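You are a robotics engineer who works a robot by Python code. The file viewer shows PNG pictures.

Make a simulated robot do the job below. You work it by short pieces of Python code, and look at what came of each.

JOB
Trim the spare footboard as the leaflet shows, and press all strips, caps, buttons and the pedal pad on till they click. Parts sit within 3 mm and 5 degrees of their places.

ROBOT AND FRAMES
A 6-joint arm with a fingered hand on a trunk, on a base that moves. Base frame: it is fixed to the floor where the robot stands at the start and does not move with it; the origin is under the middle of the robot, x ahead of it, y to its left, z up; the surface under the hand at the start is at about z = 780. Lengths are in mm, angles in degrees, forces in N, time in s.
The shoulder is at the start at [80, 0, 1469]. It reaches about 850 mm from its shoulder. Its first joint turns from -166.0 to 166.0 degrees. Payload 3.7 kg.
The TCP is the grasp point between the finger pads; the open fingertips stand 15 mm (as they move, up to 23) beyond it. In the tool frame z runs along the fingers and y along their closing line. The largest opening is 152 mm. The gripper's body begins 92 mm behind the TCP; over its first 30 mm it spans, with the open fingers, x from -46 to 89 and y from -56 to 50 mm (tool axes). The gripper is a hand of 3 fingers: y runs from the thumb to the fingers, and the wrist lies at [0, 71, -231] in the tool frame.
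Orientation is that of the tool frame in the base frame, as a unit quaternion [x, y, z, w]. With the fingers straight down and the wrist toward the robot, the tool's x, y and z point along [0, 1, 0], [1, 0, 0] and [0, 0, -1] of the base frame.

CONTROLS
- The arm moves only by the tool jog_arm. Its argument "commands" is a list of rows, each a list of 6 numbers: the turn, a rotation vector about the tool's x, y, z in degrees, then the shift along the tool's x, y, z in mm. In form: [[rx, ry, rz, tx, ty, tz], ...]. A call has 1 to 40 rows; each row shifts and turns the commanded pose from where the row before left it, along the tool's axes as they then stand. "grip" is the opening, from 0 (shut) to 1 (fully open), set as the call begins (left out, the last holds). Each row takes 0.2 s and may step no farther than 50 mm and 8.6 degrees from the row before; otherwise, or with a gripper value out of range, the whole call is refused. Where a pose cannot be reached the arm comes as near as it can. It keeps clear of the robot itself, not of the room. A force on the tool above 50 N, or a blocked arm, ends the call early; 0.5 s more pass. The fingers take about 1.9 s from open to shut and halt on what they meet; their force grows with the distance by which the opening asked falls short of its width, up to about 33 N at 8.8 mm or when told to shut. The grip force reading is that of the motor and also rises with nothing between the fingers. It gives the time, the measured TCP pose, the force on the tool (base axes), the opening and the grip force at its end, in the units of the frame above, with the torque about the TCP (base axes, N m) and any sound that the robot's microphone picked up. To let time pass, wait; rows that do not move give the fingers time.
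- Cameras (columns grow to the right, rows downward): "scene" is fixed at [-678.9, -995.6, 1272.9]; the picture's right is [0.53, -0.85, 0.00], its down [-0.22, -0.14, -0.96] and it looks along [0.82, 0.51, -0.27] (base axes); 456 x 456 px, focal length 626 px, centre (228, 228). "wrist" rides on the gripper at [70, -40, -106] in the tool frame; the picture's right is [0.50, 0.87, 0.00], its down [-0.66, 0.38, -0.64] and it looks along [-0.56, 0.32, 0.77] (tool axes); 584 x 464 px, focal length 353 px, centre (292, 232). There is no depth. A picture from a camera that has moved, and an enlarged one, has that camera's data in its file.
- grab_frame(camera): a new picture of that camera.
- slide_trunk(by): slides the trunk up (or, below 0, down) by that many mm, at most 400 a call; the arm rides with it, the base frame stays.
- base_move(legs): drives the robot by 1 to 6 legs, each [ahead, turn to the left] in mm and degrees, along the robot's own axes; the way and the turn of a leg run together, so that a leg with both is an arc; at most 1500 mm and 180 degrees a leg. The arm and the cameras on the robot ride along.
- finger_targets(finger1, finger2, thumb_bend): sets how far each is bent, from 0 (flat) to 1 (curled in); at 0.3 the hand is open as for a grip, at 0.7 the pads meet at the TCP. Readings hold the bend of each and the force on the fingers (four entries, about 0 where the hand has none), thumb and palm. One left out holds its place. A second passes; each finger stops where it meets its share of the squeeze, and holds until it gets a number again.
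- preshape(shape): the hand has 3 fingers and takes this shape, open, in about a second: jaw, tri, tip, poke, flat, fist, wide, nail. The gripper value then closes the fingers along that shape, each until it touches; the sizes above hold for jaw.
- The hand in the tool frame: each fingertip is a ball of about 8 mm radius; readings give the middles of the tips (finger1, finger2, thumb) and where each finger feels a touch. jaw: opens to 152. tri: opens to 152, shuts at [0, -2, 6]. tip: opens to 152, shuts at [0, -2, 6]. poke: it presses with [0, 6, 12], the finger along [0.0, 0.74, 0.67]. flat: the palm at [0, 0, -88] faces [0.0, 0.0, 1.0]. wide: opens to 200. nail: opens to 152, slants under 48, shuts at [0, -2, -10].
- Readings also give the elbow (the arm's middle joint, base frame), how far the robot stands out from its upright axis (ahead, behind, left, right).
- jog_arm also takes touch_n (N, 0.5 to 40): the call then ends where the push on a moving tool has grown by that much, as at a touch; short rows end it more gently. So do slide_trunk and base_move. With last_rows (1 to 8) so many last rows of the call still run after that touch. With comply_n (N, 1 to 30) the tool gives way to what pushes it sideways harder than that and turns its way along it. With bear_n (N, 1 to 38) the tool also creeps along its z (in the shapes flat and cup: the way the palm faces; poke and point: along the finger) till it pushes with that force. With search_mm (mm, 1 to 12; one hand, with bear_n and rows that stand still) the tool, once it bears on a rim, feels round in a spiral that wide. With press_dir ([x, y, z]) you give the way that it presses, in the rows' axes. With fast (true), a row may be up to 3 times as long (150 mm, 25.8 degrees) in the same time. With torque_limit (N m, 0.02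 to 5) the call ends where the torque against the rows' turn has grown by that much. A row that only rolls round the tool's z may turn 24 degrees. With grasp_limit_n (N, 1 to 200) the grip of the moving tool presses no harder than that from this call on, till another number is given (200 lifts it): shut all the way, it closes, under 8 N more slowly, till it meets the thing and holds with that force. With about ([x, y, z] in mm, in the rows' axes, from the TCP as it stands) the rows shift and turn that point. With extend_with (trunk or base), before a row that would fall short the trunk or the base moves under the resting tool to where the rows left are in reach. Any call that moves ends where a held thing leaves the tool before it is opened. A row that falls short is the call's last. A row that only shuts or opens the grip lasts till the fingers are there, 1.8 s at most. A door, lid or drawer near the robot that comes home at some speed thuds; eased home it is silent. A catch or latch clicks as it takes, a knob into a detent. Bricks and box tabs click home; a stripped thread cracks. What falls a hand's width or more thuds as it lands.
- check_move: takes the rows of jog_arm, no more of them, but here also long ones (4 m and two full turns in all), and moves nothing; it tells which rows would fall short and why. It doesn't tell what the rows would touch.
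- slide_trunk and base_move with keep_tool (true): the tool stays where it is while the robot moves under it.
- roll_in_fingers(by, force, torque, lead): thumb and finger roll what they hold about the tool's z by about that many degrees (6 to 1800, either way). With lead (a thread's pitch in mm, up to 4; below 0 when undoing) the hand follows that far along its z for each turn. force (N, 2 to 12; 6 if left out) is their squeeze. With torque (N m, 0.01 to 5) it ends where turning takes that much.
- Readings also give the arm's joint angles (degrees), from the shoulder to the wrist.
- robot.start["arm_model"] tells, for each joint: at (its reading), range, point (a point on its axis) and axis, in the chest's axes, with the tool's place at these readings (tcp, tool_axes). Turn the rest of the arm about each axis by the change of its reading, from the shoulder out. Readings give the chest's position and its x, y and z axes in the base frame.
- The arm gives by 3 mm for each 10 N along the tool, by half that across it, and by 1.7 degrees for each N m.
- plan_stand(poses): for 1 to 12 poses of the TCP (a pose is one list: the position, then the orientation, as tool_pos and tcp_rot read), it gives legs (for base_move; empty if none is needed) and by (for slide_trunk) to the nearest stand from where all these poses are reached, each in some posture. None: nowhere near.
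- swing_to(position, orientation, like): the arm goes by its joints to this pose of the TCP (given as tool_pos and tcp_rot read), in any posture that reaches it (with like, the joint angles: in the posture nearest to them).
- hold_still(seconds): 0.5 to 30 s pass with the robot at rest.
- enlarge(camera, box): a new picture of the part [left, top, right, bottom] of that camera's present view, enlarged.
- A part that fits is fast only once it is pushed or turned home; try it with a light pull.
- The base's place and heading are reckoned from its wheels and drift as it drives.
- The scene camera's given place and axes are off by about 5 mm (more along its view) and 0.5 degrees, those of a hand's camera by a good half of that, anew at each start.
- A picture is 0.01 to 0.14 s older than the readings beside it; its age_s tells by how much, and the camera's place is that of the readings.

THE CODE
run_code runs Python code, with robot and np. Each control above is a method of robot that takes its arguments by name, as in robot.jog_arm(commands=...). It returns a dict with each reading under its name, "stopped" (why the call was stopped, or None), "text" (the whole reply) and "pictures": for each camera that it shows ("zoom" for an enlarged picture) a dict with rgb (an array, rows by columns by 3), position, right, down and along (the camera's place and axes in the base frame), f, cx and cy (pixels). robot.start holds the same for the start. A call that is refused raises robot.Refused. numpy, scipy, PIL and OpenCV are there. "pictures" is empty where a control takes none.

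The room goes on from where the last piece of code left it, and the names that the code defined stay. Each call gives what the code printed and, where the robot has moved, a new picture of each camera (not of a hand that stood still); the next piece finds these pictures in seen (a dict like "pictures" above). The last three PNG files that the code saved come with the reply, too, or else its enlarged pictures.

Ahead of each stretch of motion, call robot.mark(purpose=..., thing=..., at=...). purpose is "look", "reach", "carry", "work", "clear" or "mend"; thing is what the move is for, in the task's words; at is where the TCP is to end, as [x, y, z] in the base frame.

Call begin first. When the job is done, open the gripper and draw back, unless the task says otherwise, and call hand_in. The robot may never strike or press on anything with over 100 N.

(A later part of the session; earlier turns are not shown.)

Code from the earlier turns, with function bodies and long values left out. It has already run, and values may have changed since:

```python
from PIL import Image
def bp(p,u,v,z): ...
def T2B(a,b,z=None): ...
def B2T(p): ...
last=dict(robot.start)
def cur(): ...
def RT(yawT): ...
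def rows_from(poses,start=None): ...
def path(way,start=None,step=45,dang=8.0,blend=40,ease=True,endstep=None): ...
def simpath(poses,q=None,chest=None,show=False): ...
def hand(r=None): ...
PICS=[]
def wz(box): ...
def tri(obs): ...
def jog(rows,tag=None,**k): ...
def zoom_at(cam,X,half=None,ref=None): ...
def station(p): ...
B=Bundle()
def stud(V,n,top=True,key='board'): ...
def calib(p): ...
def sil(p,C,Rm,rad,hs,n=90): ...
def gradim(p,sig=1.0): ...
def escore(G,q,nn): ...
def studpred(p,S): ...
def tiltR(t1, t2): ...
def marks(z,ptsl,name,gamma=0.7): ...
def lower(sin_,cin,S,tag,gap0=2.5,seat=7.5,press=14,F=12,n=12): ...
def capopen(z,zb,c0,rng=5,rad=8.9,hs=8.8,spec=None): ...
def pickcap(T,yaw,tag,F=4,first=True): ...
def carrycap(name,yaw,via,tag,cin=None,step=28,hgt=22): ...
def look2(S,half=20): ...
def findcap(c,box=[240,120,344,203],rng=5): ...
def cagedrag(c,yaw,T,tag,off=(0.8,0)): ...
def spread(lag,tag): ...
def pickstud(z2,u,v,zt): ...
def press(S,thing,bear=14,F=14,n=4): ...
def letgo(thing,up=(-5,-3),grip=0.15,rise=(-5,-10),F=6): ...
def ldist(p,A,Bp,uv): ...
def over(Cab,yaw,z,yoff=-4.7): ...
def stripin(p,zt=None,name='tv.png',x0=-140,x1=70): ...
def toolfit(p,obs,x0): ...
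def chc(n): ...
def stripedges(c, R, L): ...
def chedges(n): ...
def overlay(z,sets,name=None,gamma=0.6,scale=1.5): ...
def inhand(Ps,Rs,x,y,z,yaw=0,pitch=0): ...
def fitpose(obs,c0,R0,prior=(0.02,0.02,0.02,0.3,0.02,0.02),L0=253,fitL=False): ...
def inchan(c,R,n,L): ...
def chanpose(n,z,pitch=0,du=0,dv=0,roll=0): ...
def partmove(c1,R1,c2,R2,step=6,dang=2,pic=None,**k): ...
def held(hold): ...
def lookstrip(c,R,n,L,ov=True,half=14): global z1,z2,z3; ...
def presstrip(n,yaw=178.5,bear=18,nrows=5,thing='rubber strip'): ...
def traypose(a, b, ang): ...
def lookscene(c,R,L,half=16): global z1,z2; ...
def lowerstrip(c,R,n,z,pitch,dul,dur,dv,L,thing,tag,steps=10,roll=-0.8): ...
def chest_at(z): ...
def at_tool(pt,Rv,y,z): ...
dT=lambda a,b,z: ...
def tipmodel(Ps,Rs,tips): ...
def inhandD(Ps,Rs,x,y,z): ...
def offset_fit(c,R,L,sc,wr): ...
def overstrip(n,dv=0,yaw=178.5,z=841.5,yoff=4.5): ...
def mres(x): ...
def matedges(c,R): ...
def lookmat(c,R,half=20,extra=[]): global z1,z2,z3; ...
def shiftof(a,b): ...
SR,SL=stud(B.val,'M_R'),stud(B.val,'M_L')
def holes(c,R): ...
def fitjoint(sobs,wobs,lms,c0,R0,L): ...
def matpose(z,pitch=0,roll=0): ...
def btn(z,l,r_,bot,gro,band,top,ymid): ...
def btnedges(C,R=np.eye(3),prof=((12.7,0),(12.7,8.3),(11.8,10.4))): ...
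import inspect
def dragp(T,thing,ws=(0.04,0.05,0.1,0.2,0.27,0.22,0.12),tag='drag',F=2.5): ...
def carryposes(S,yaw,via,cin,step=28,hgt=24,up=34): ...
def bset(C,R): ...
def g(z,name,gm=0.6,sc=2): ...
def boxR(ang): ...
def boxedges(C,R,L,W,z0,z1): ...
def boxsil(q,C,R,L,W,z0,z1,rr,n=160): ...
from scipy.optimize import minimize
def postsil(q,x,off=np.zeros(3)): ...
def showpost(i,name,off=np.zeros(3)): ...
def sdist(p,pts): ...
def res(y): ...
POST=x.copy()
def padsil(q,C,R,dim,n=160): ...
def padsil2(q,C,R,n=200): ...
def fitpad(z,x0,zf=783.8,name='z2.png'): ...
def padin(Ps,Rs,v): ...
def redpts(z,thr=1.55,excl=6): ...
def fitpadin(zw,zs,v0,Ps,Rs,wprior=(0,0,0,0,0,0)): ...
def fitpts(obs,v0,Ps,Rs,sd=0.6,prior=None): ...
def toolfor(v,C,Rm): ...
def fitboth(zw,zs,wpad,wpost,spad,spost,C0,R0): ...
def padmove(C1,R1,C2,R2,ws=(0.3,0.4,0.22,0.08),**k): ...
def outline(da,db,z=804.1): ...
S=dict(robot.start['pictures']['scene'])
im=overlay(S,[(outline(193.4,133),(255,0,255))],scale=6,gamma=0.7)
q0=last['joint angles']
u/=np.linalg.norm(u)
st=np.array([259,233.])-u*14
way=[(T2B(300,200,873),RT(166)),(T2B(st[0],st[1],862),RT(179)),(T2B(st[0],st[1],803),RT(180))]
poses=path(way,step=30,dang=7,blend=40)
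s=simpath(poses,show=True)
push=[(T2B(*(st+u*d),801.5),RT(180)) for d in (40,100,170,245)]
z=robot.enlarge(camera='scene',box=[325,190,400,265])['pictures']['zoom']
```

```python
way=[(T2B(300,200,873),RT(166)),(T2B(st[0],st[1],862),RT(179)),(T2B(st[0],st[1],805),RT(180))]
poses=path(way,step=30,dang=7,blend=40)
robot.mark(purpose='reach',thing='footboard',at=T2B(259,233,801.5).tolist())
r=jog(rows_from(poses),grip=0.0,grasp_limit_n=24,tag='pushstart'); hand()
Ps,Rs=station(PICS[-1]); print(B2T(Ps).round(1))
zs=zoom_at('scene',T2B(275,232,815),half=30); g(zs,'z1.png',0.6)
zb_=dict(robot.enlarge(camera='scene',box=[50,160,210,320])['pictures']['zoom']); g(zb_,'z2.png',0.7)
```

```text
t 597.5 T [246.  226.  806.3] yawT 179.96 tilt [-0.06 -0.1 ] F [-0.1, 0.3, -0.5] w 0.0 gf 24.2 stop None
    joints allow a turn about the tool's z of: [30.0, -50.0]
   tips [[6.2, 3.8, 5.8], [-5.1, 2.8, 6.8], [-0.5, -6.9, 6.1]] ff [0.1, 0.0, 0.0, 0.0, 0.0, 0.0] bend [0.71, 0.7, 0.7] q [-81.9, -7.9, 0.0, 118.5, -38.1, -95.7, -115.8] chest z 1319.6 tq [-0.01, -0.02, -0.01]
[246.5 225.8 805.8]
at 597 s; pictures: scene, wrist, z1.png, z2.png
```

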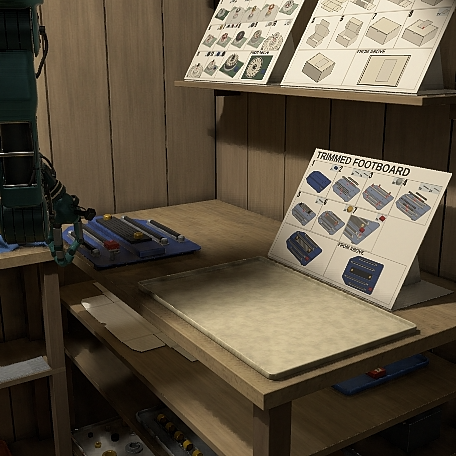

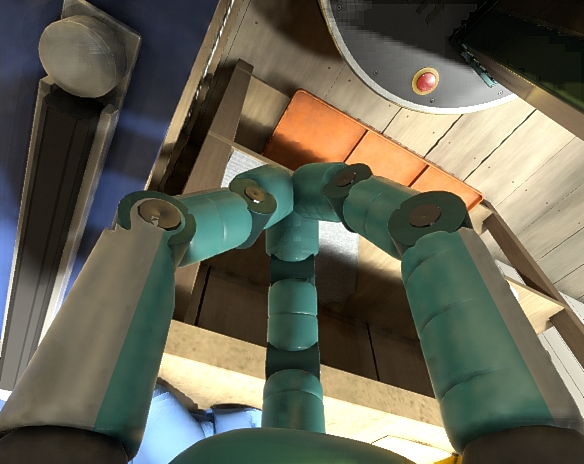

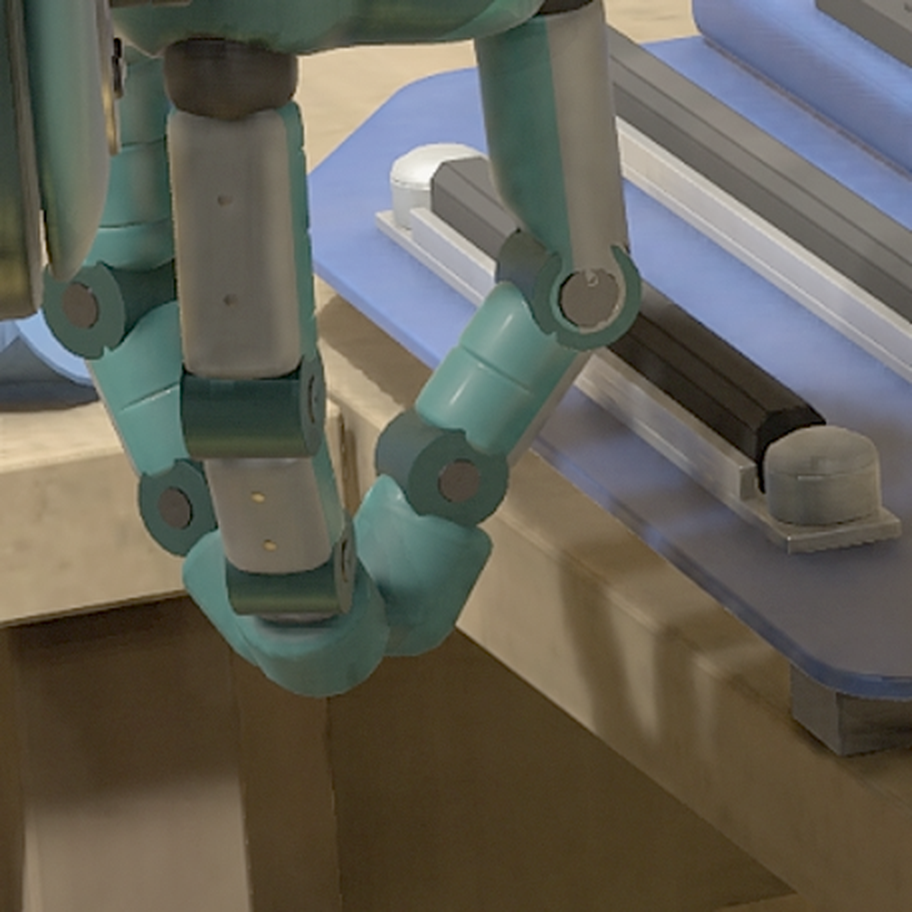

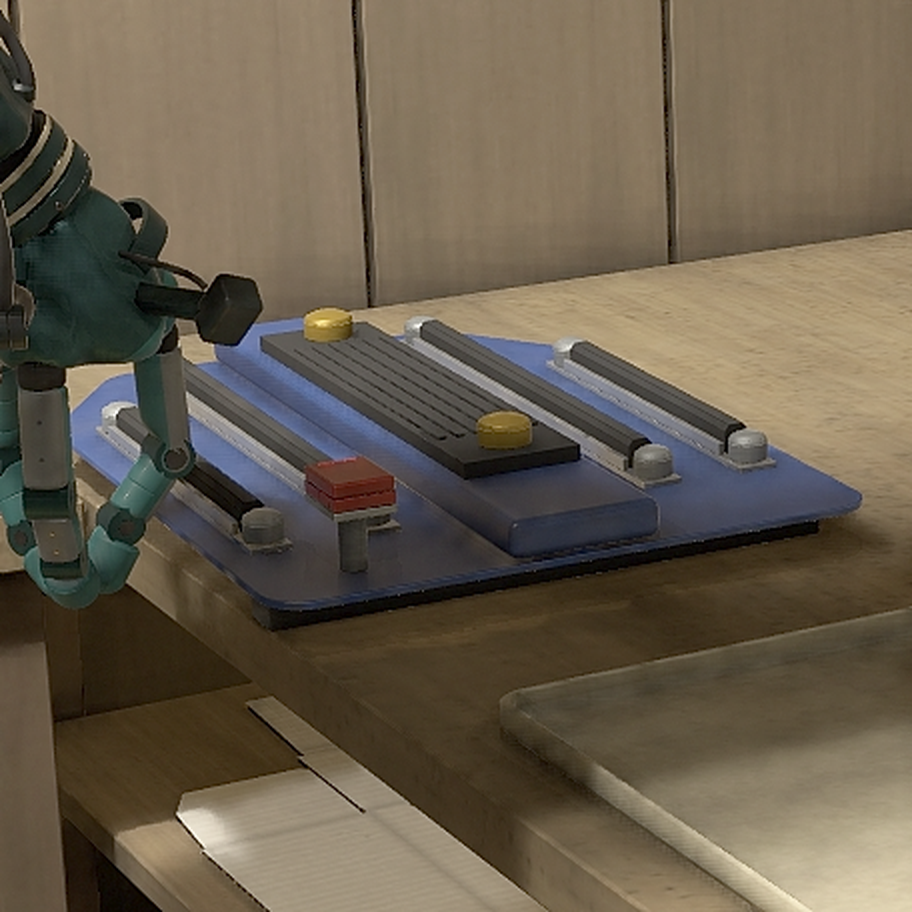

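```python
robot.mark(purpose='carry',thing='footboard (slide back to where it lay)',at=T2B(457,351,801.5).tolist())
Ps,Rs=station(PICS[-1]); T0=B2T(Ps)
poses=[(T2B(*(T0[:2]+u*d),z),RT(180)) for d,z in ((5,803),(10,801.3),(14,801),(18,801),(22,801),(26,801),(30,801),(35,801),(40,801),(45,801))]
r=jog(rows_from(poses,(Ps,Rs)),touch_n=30,tag='push1'); hand()
Ps,Rs=station(PICS[-1]); print(B2T(Ps).round(1),'F table',(B2T(np.array(r['wrist_force']))).round(1))
zs=zoom_at('scene',T2B(300,250,815),half=30); g(zs,'z1.png',0.6)
zb_=dict(robot.enlarge(camera='scene',box=[50,160,210,320])['pictures']['zoom']); zb_['cam']='scene'; overlay(zb_,[(outline(0,0),(255,0,255))],'z2.png',gamma=0.7,scale=2);
```

```text
t 600.0 T [279.6 248.7 802. ] yawT 179.96 tilt [-0.19 -0.29] F [-12.1, 1.4, 5.1] w 0.0 gf 24.0 stop None
    joints allow a turn about the tool's z of: [40.0, -50.0]
   tips [[6.2, 3.0, 5.6], [-5.1, 2.8, 6.8], [0.5, -4.8, 4.9]] ff [0.1, 0.0, 0.1, 0.1, 0.0, 0.0] bend [0.71, 0.7, 0.7] q [-76.3, -2.4, 0.0, 112.0, -36.4, -92.0, -119.5] chest z 1319.1 tq [-0.06, -0.15, -0.06]
[279.5 248.4 802.1] F table [-11.6  -3.7   5.1]
at 600 s; pictures: scene, wrist, z1.png, z2.png
```

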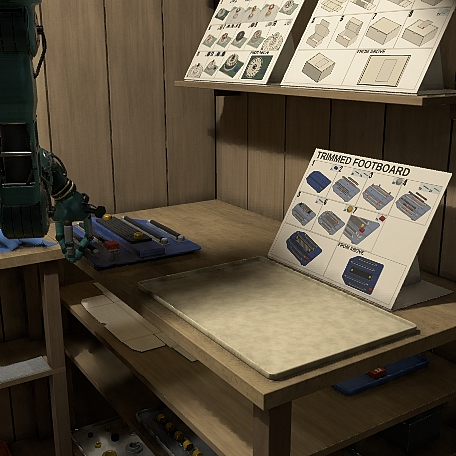

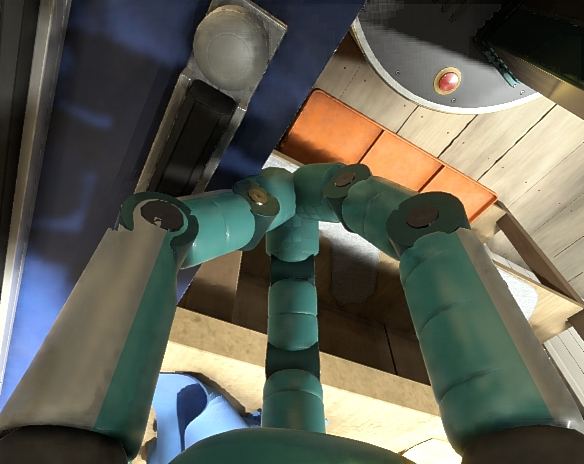

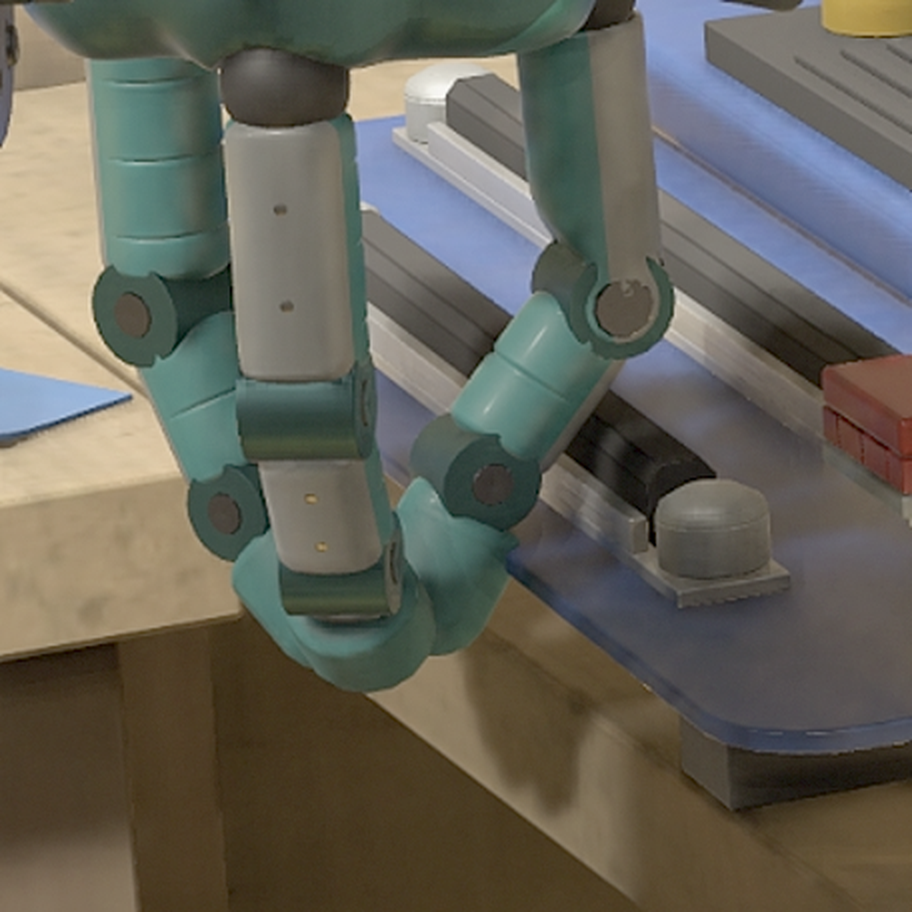

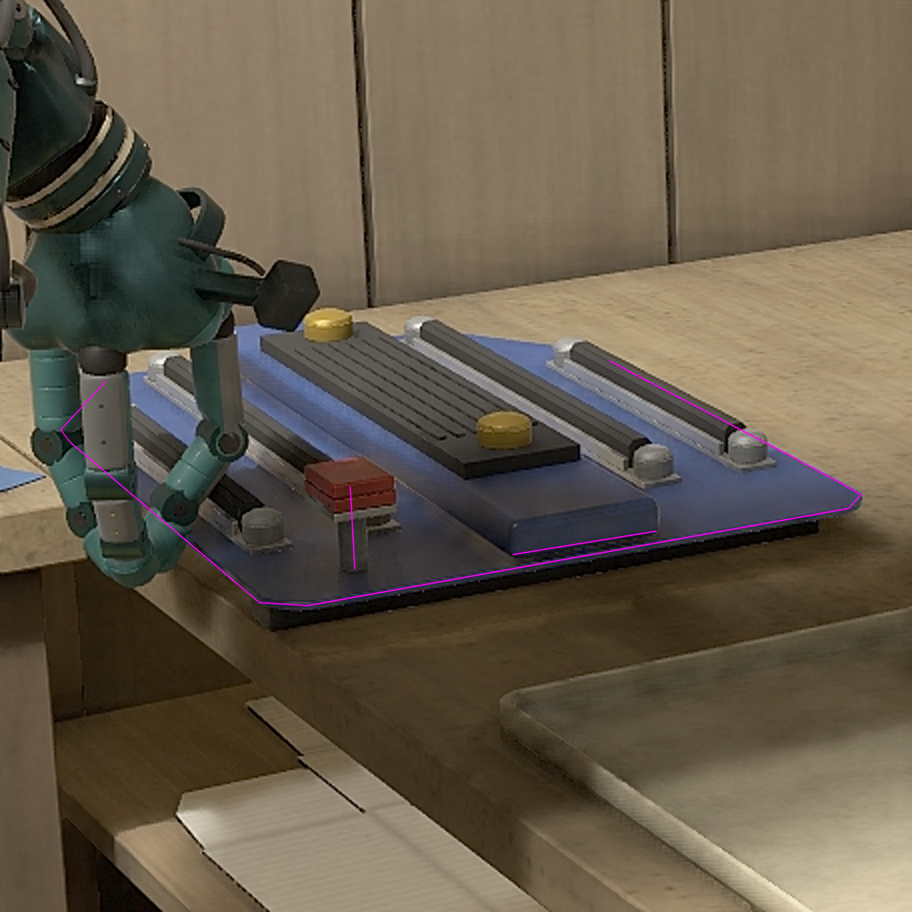

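```python
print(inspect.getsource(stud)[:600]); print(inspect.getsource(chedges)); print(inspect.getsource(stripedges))
zt=wz([120,130,300,273]); g(zt,'z2.png',0.55)
zs2=zoom_at('scene',T2B(315,248,818),half=14); g(zs2,'z1.png',0.55)
pw=calib(PICS[-1]); qs=calib(zs)
for nm,w,s_ in (('knuckle pin',(257,195),(492,485)),('mid pin',(158,215),(628,308))):
    X,e=tri([(pw,*w),(qs,s_[0]/2,s_[1]/2)]); print(nm,B2T(X).round(1),e)
```

```text
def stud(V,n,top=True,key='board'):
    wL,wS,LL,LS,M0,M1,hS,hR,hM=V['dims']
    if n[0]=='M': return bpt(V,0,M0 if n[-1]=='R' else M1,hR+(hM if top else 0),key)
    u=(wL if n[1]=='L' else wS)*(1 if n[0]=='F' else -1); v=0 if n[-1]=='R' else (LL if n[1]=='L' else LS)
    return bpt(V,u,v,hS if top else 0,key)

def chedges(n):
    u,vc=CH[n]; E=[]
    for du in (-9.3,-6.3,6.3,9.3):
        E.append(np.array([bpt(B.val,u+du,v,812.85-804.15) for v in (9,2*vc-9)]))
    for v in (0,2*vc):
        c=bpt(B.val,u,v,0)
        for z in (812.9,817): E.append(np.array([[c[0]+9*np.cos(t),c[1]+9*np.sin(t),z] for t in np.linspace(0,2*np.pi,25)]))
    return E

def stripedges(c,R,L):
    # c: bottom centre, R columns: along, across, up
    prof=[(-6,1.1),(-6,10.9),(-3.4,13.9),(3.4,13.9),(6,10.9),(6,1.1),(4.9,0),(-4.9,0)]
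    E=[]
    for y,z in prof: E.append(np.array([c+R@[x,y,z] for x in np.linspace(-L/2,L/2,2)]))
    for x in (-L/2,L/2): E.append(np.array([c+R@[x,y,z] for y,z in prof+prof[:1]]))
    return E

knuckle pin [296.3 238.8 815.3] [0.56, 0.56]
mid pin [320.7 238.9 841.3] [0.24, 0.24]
at 600 s; pictures: z2.png, z1.png
```

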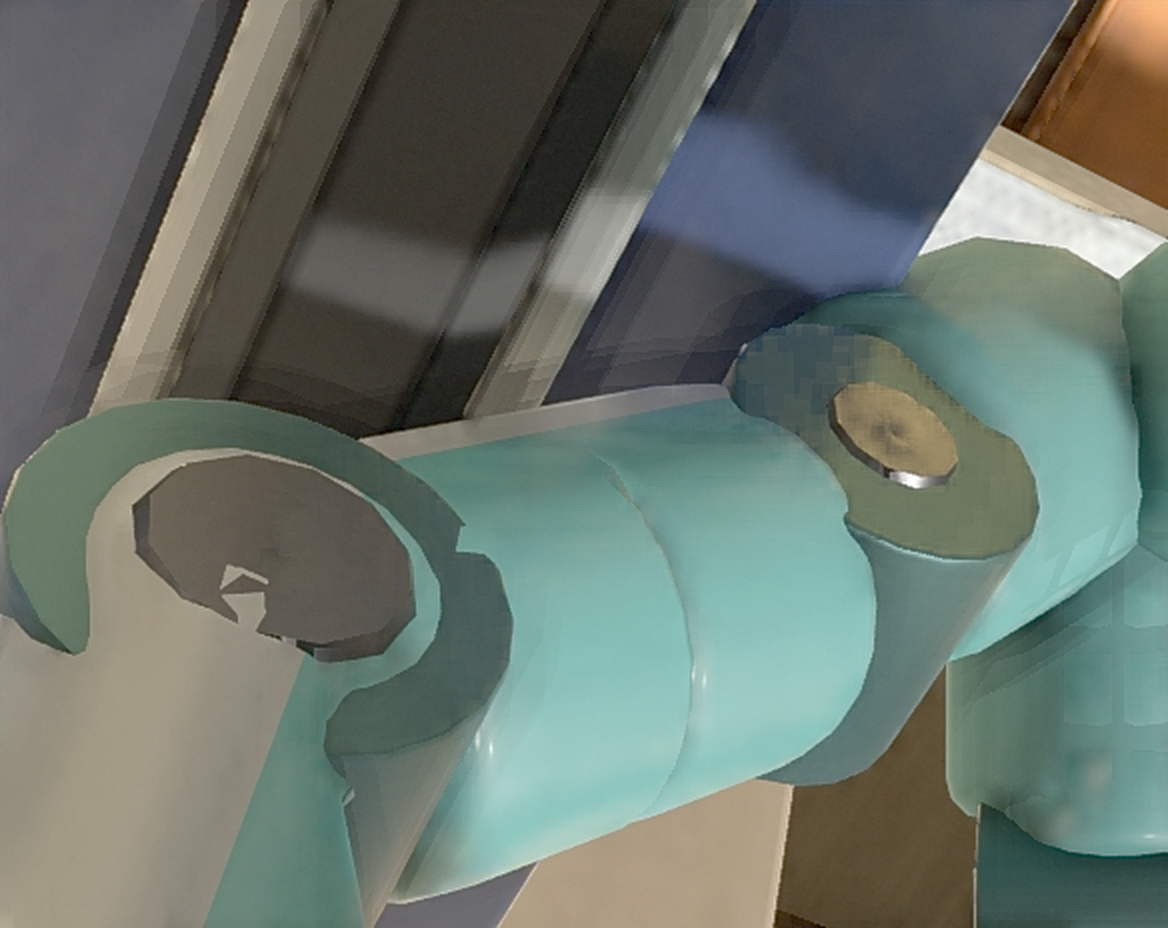

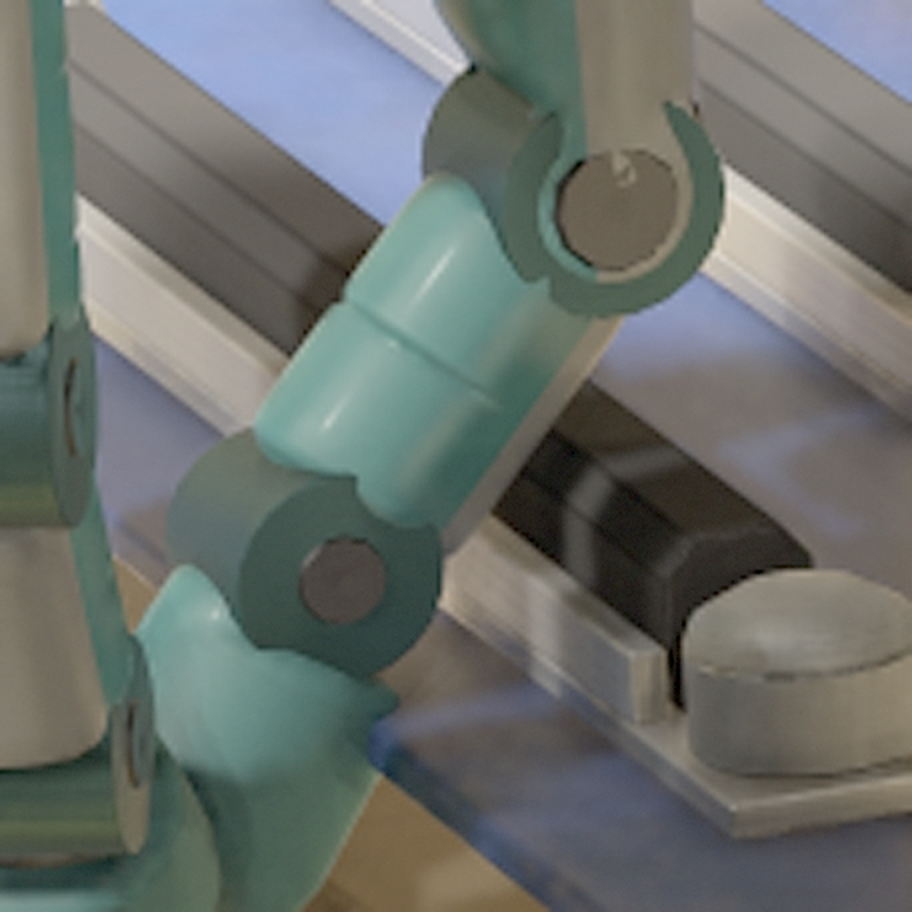

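```python
Rc=RT(180); ut=Rc.T@dT(u[0],u[1],0)
rows=[[0,0,0,float(ut[0]*d),float(ut[1]*d),dz] for d,dz in ((4,0.8),(4,0.8),(5,0.4),(5,0),(5,0),(5,0),(5,0),(5,0),(5,0))]
r=jog(rows,touch_n=24,tag='push2'); hand()
Ps,Rs=station(PICS[-1]); print(B2T(Ps).round(1),'F table',(B2T(np.array(r['wrist_force']))).round(1))
zs=zoom_at('scene',Ps+dT(20,0,12),half=30); g(zs,'z1.png',0.6)
zb_=dict(robot.enlarge(camera='scene',box=[60,160,220,320])['pictures']['zoom']); zb_['cam']='scene'; overlay(zb_,[(outline(0,0),(255,0,255))],'z2.png',gamma=0.7,scale=2);
```

```text
t 601.5 T [282.  250.9 803.7] yawT 180.06 tilt [ 0.07 -0.32] F [-9.4, 5.2, 6.9] w 0.0 gf 23.8 stop stopped in row 5: the force on the tool changed by as much as was asked; the commanded pose now lies on the row's line, as far along as the tool got
    joints allow a turn about the tool's z of: [40.0, -50.0] | stopped in row 5: the force on the tool changed by as much as was asked; the commanded pose now lies on the row's line, as far along as the tool got
   tips [[5.8, 4.0, 6.6], [-5.8, 2.5, 7.7], [0.5, -4.8, 4.9]] ff [0.0, 0.0, 0.0, 0.0, 0.1, 0.1] bend [0.71, 0.7, 0.7] q [-76.3, -1.7, 0.0, 111.6, -36.6, -92.2, -119.6] chest z 1318.9 tq [-0.06, -0.09, 0.01]
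[281.7 250.9 803.5] F table [-10.7   0.9   6.9]
at 601 s; pictures: scene, wrist, z1.png, z2.png
```

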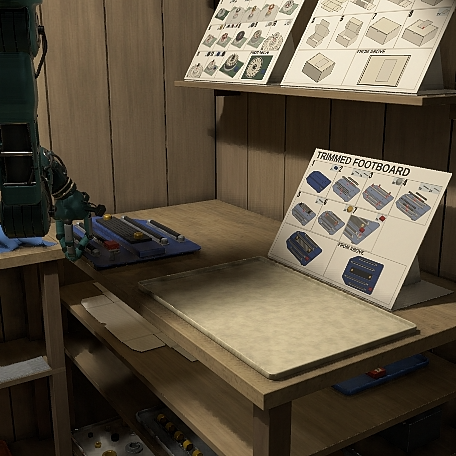

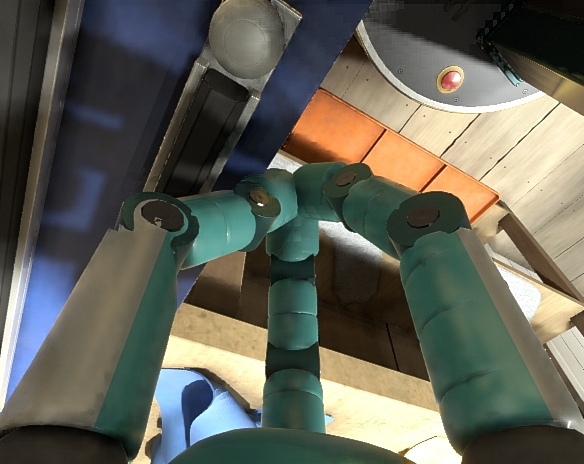

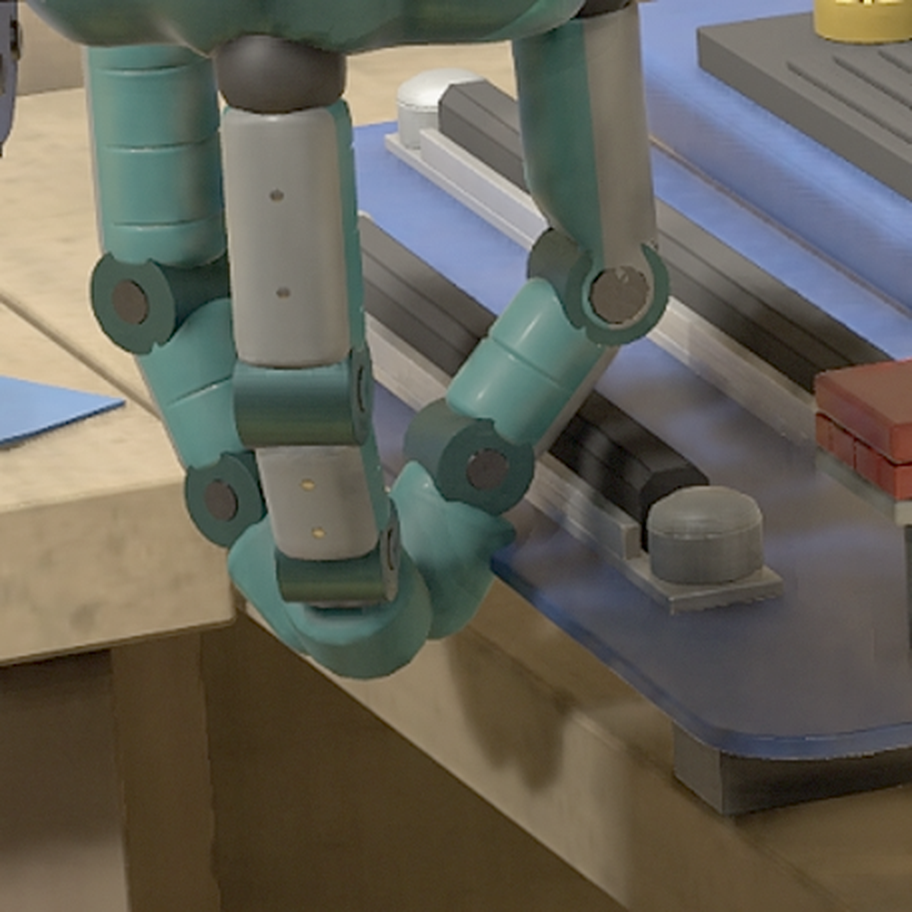

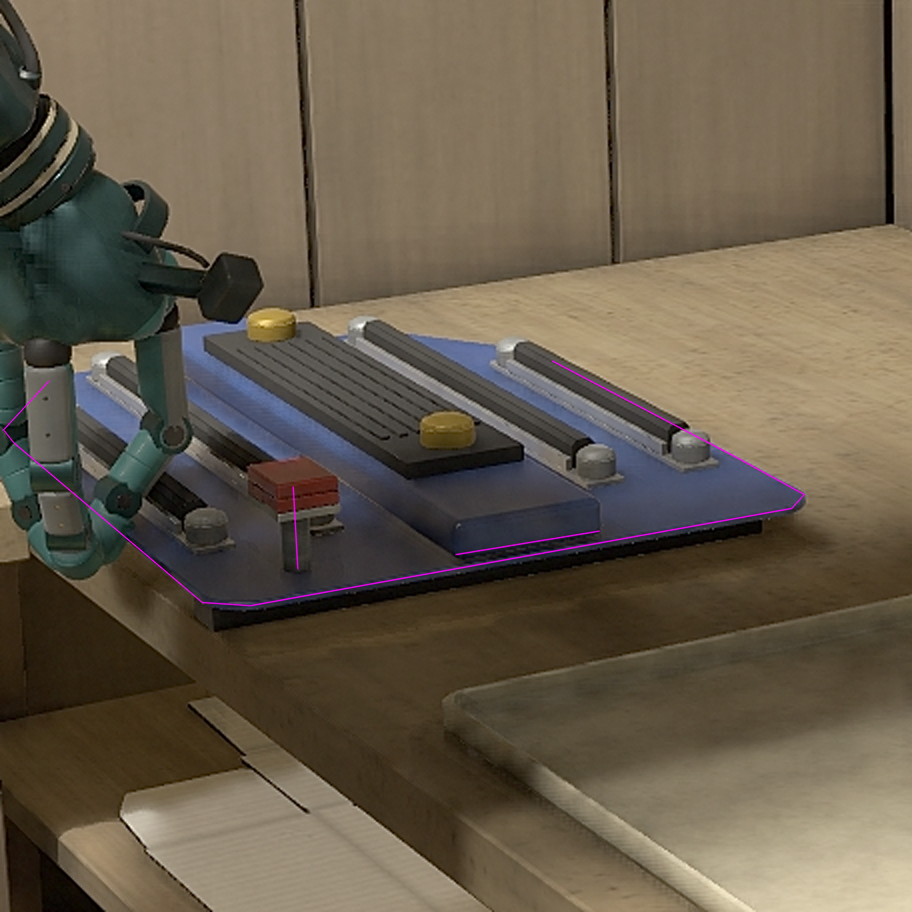

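```python
def RP(th,yaw=178.5): return tiltR(th,0)@RT(yaw)
Rq=RP(28); print('tool z',B2T(Rq[:,2]).round(2))
tips=np.array([[73,42,6],[-73,42,6],[0,-84,6.]])
def tipsT(P,R): return np.array([B2T(P+R@t) for t in tips]).round(0)
Pst=T2B(312,266,820.5); print(tipsT(Pst,Rq))
P,R=cur()
way=[(P+dT(-14,0,6),R),(P+dT(-10,2,48),RP(8,180)),(T2B(300,264,862),RP(26)),(T2B(310,266,842),Rq),(Pst,Rq)]
poses=path(way,step=22,dang=6,blend=24)
s=simpath(poses,show=True); print(s)
push=[(Pst+dT(*(u*d),0),Rq) for d in (40,100,170,255)]
print(simpath(push,q=s['q'],show=True))
print(robot.check_move(commands=rows_from(poses+push))['text'])
```

```text
tool z [ 0.47 -0.   -0.88]
[[276. 194. 795.]
 [279. 340. 796.]
 [389. 264. 855.]]
[273. 251. 809.] 180 [ -78.   -2.    0.  113.  -37.  -94. -119.] 0.0 [106. -35. 977.]
[270. 252. 829.] 180 [ -81.   -2.    0.  117.  -42.  -97. -119.] 0.0 [105. -35. 977.]
[273. 253. 849.] 180 [ -84.   -2.    0.  120.  -47.  -99. -120.] 0.0 [105. -33. 977.]
[281. 257. 855.] 179 [ -87.   -2.    0.  119.  -53.  -97. -117.] 0.0 [103. -34. 977.]
[290. 260. 858.] 179 [ -90.   -3.    0.  117.  -59.  -95. -114.] 0.0 [102. -34. 977.]
[300. 264. 859.] 178 [ -92.   -3.    0.  113.  -65.  -93. -111.] 0.0 [101. -34. 977.]
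[309. 266. 840.] 178 [ -91.   -3.    0.  108.  -67.  -90. -106.] 0.0 [100. -36. 976.]
[311. 266. 827.] 178 [ -91.   -3.    0.  105.  -67.  -89. -103.] 0.0 [ 99. -37. 976.]
[312. 266. 820.] 178 [ -91.   -3.    0.  104.  -67.  -88. -102.] 0.0 [ 99. -38. 976.]
{'err': np.float64(0.0), 'elbow_z': 976, 'j6': -99, 'j7': 120, 'q': array([ -90.78,   -3.25,    0.  ,  103.97,  -67.01,  -87.95, -101.75])}
[346. 287. 820.] 178 [ -85.    1.    0.   99.  -66.  -82. -104.] 0.0 [117. -18. 979.]
[398. 317. 820.] 178 [ -78.    9.    0.   90.  -64.  -75. -105.] 0.0 [152.  10. 987.]
[458. 353. 820.] 178 [ -72.   19.    0.   75.  -64.  -68. -103.] 0.0 [ 203.   40. 1008.]
[531. 397. 820.] 178 [-66.  36.   0.  46. -69. -58. -93.] 0.0 [ 281.   75. 1063.]
{'err': np.float64(0.0), 'elbow_z': 979, 'j6': -82, 'j7': 105, 'q': array([-66.36,  35.73,   0.  ,  45.95, -69.05, -58.14, -93.26])}
every row is in reach
fingertips at the last pose, as now bent (base frame): [[648.0, 136.0, 809.0], [654.0, 146.0, 809.0], [657.0, 138.0, 814.0]]
at 601 s; pictures: scene, wrist
```

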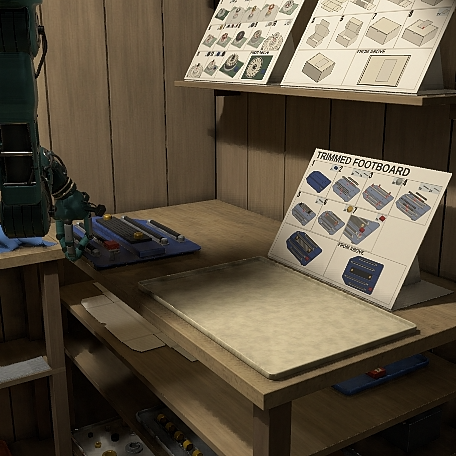

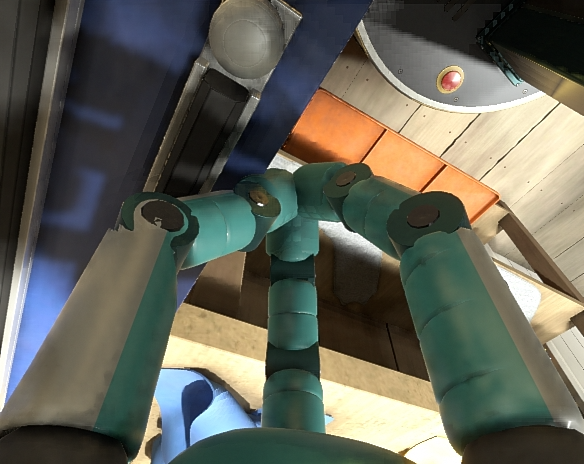

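```python
robot.mark(purpose='mend',thing='footboard (did not slide; push level with two finger pads)',at=Pst.tolist())
P,R=cur()
p1=[(P+dT(-10,0,5),R),(P+dT(-13,1,24),RP(2,180)),(P+dT(-11,2,46),RP(7,180))]
p2=path([(T2B(285,259,862),RP(17,179)),(T2B(303,265,856),RP(27)),(T2B(309,266,846),Rq)],start=p1[-1],step=9,dang=2.6,blend=12)
print(len(p2),simpath(p1+p2))
r=jog(rows_from(p1))
r=jog(rows_from(p2,p1[-1]),grip=1.0,grasp_limit_n=200,tag='push3hover'); hand()
Ps,Rs=station(PICS[-1]); print(B2T(Ps).round(1)); print([B2T(Ps+Rs@np.array(t)).round(0) for t in r['fingertips']])
zb_=dict(robot.enlarge(camera='scene',box=[20,150,180,310])['pictures']['zoom']); g(zb_,'z2.png',0.7)
```

```text
11 {'err': np.float64(0.0), 'elbow_z': 976, 'j6': -99, 'j7': 120, 'q': array([ -91.38,   -2.87,    0.  ,  109.13,  -67.09,  -90.65, -106.63])}
t 602.5 T [276.1 253.6 845.1] yawT 180.08 tilt [7.07 0.2 ] F [0.3, 0.9, 0.7] w 0.0 gf 24.3 stop None
    joints allow a turn about the tool's z of: [30.0, -50.0]
t 605.1 T [314.1 264.8 841.4] yawT 177.99 tilt [26.71 -0.06] F [0.9, 0.6, -0.5] w 151.6 gf 0.1 stop None
    joints allow a turn about the tool's z of: [40.0, -60.0]
   tips [[72.8, 41.8, 6.8], [-73.2, 42.0, 5.5], [-0.5, -83.6, 6.3]] ff [0.0, 0.0, 0.0, 0.1, 0.0, 0.1] bend [0.3, 0.3, 0.3] q [-90.8, -3.0, 0.0, 108.5, -66.9, -90.0, -105.8] chest z 1319.5 tq [-0.02, 0.03, -0.01]
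[313.9 265.2 841.4]
[array([278., 194., 815.]), array([281., 340., 818.]), array([391., 263., 875.])]
at 605 s; pictures: scene, wrist, z2.png
```

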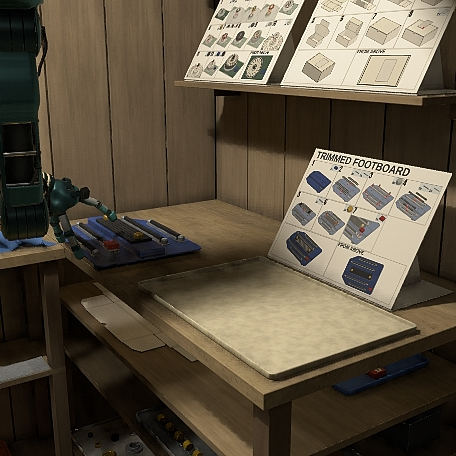

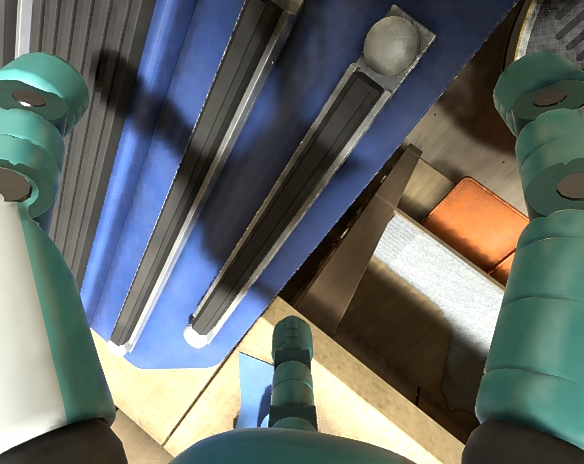

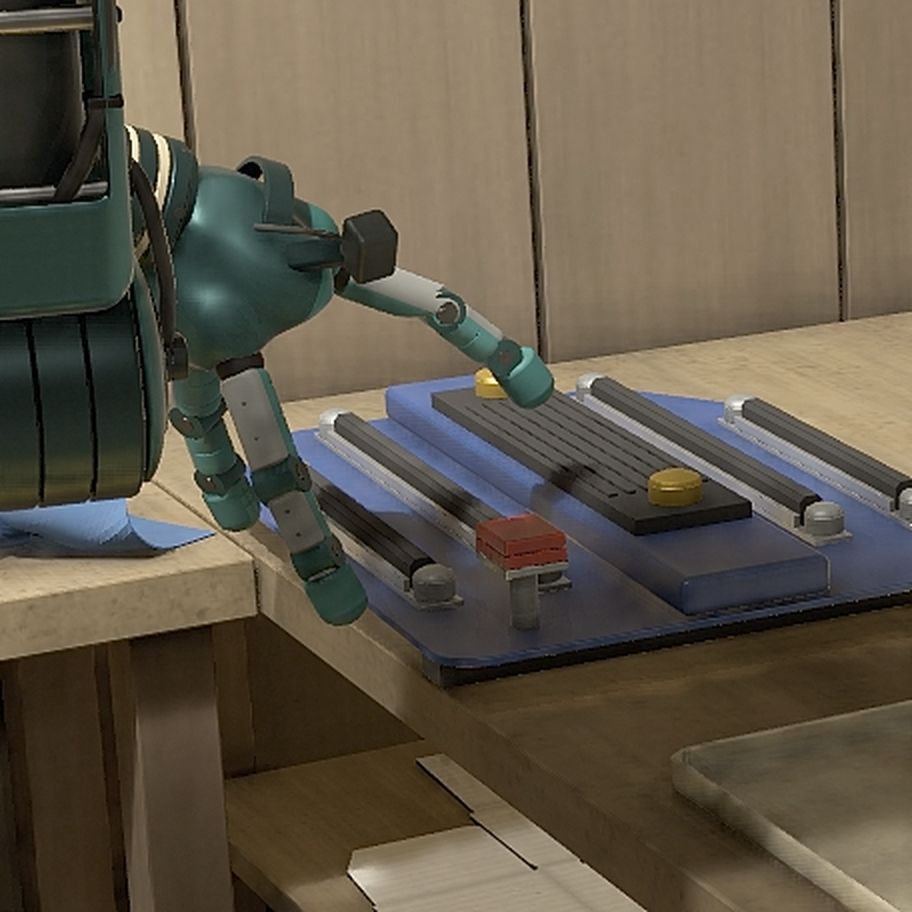

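```python
pw=calib(PICS[-1])
for uv in ((480,50),(380,173),(280,293)): print('edge',B2T(bp(pw,*uv,804)).round(1))
T0=B2T(Ps); Rk=Rs
poses=[(T2B(*(T0[:2]+u*d),z),Rk) for d,z in ((0,835),(1,828),(3,823.5),(7,822),(12,822),(17,822),(22,822.5),(27,823),(32,823.5),(37,824),(42,824),(47,824),(52,824),(57,824))]
r=jog(rows_from(poses,(Ps,Rs)),touch_n=32,tag='push3'); hand()
Ps,Rs=station(PICS[-1]); print(B2T(Ps).round(1),'F table',(B2T(np.array(r['wrist_force']))).round(1)); print([B2T(Ps+Rs@np.array(t)).round(0) for t in r['fingertips']])
zb_=dict(robot.enlarge(camera='scene',box=[50,160,210,320])['pictures']['zoom']); zb_['cam']='scene'; overlay(zb_,[(outline(0,0),(255,0,255))],'z2.png',gamma=0.7,scale=2);
```

```text
edge [295.6 190.  804. ]
edge [296.5 244.5 804. ]
edge [299.  334.7 804. ]
t 608.5 T [352.8 294.  817.7] yawT 178.53 tilt [26.13 -0.07] F [-21.9, 7.0, -7.8] w 151.5 gf 0.0 stop None
    touch: [[73.5, 37.0, 1.6], [-73.2, 35.6, 3.5], -] | joints allow a turn about the tool's z of: [50.0, -50.0]
   tips [[73.2, 43.0, 4.9], [-73.2, 42.0, 5.5], [-0.5, -83.6, 6.3]] ff [13.2, 11.2, 0.0, 0.0, 0.1, 0.0] bend [0.29, 0.3, 0.29] q [-83.5, 2.6, 0.0, 97.5, -64.5, -81.5, -104.4] chest z 1319.3 tq [0.15, 0.12, -0.01]
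[353.8 293.3 817.8] F table [-22.8  -2.6  -7.8]
[array([316., 221., 793.]), array([321., 367., 794.]), array([431., 292., 850.])]
at 609 s; pictures: scene, wrist, z2.png
```

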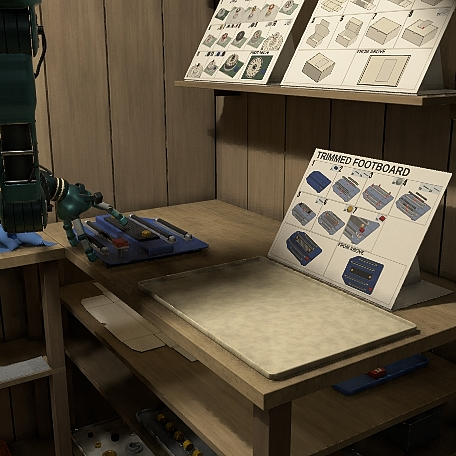

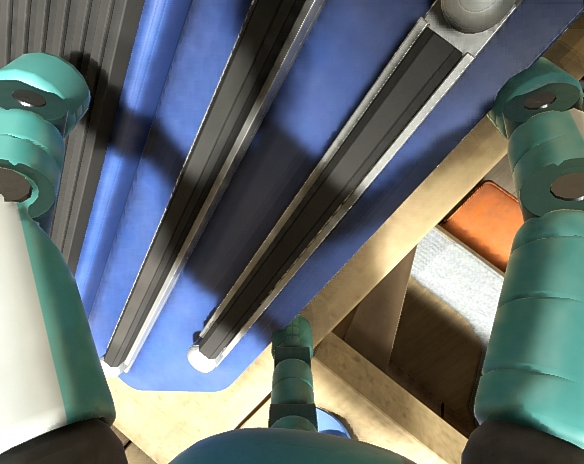

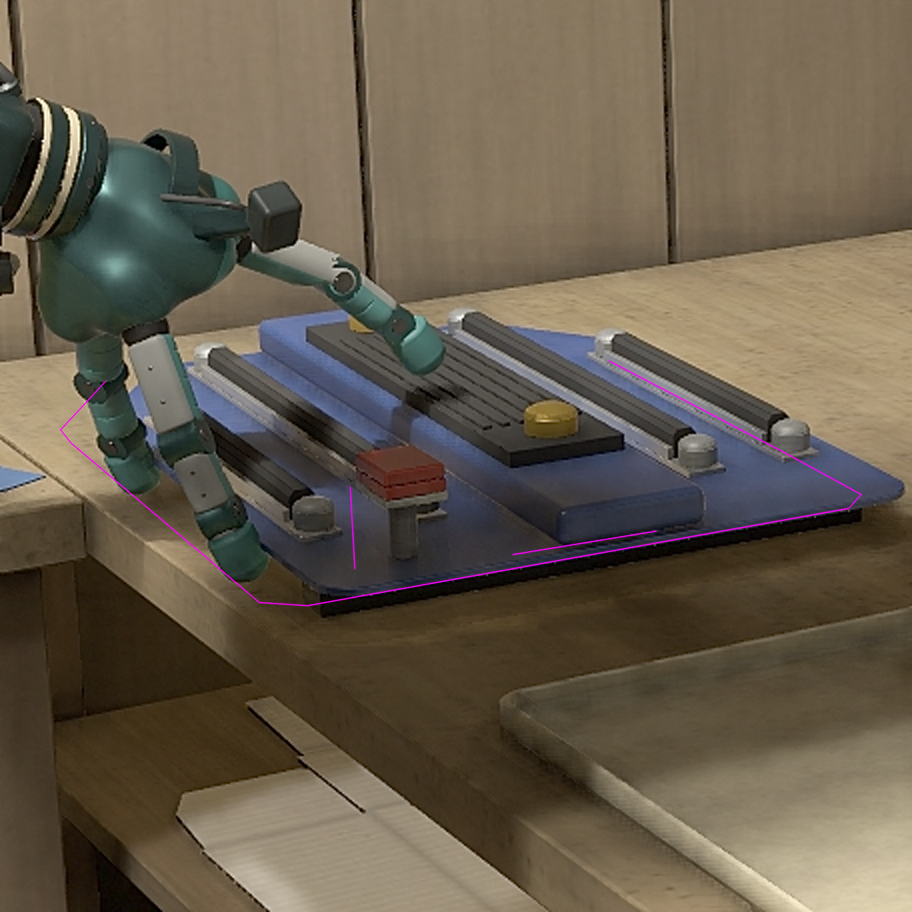

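```python
def boardpose(z,x0,name=None):
    """shift (a,b) and turn of the board about its middle, from the pad and the two buttons"""
    q=calib(z); c0=np.array([438.7,321.]); x=np.array(x0,float)
    def W(x,p):
        t=np.radians(x[2]); d=np.array(p[:2])-c0; return T2B(c0[0]+x[0]+d[0]*np.cos(t)-d[1]*np.sin(t),c0[1]+x[1]+d[0]*np.sin(t)+d[1]*np.cos(t),p[2])
    def parts(x):
        o=[padsil2(q,W(x,(POST[0],POST[1],POST[2]+0.4)),boxR(88.5+x[2]),n=80)]
        for S in (SR,SL): T=B2T(S); o.append(sil(q,W(x,(T[0],T[1],830.2)),np.eye(3),12,10.2))
        for n in ('NS_R','FS_R','FL_R','FS_L','NL_L'):
            T=B2T(stud(B.val,n)); o.append(sil(q,W(x,(T[0],T[1],807.5)),np.eye(3),8.9,10.3))
        return np.vstack([a for a,b in o]),np.vstack([b for a,b in o])
    for sig in (4,2,1):
        G=gradim(z,sig); f=lambda x:-escore(G,*parts(x))
        x=minimize(f,x,method='Nelder-Mead',options=dict(initial_simplex=np.vstack([x,x+np.diag([1,1.5,0.3])*sig]),xatol=0.05,fatol=1e-6)).x
    if name: marks(z,[parts(x)[0]],name)
    return x
q=calib(zb_); pb=B2T(bp(q,403/2,553/2,804.1)); print('post foot',pb.round(1))
bx=boardpose(zb_,[pb[0]-POST[0],pb[1]-POST[1],0],'z1.png'); print(bx.round(1))
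```

```text
post foot [365.9 163.5 804.1]
[25.2  4.7 -0.2]
at 609 s; pictures: z1.png
```

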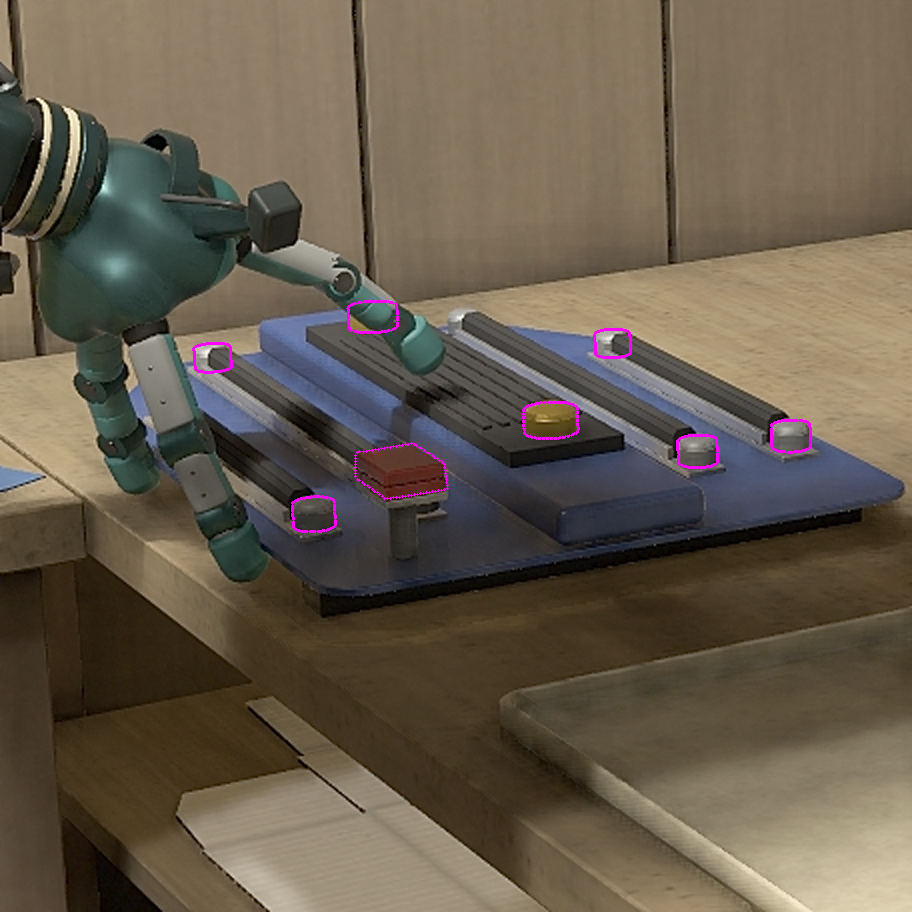

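```python
pw=calib(PICS[-1])
print('cap NS_L now',B2T(bp(pw,202,357,815)).round(1),'before',B2T(bp(calib(PICS[-2]),196,336,815)).round(1),'model',B2T(stud(B.val,'NS_L')).round(1))
for uv in ((560,42),(430,172),(330,283)): print('edge',B2T(bp(pw,*uv,804)).round(1))
zs=zoom_at('scene',T2B(330,200,795),half=20); g(zs,'z1.png',0.5)
zt=wz([440,40,584,154]); g(zt,'z2.png',0.6)
```

```text
cap NS_L now [350.3 404.3 815. ] before [325.2 401.1 815. ] model [325.3 402.7 814.3]
edge [320.8 207.4 804. ]
edge [323.4 254.  804. ]
edge [323.6 317.1 804. ]
at 609 s; pictures: z1.png, z2.png
```

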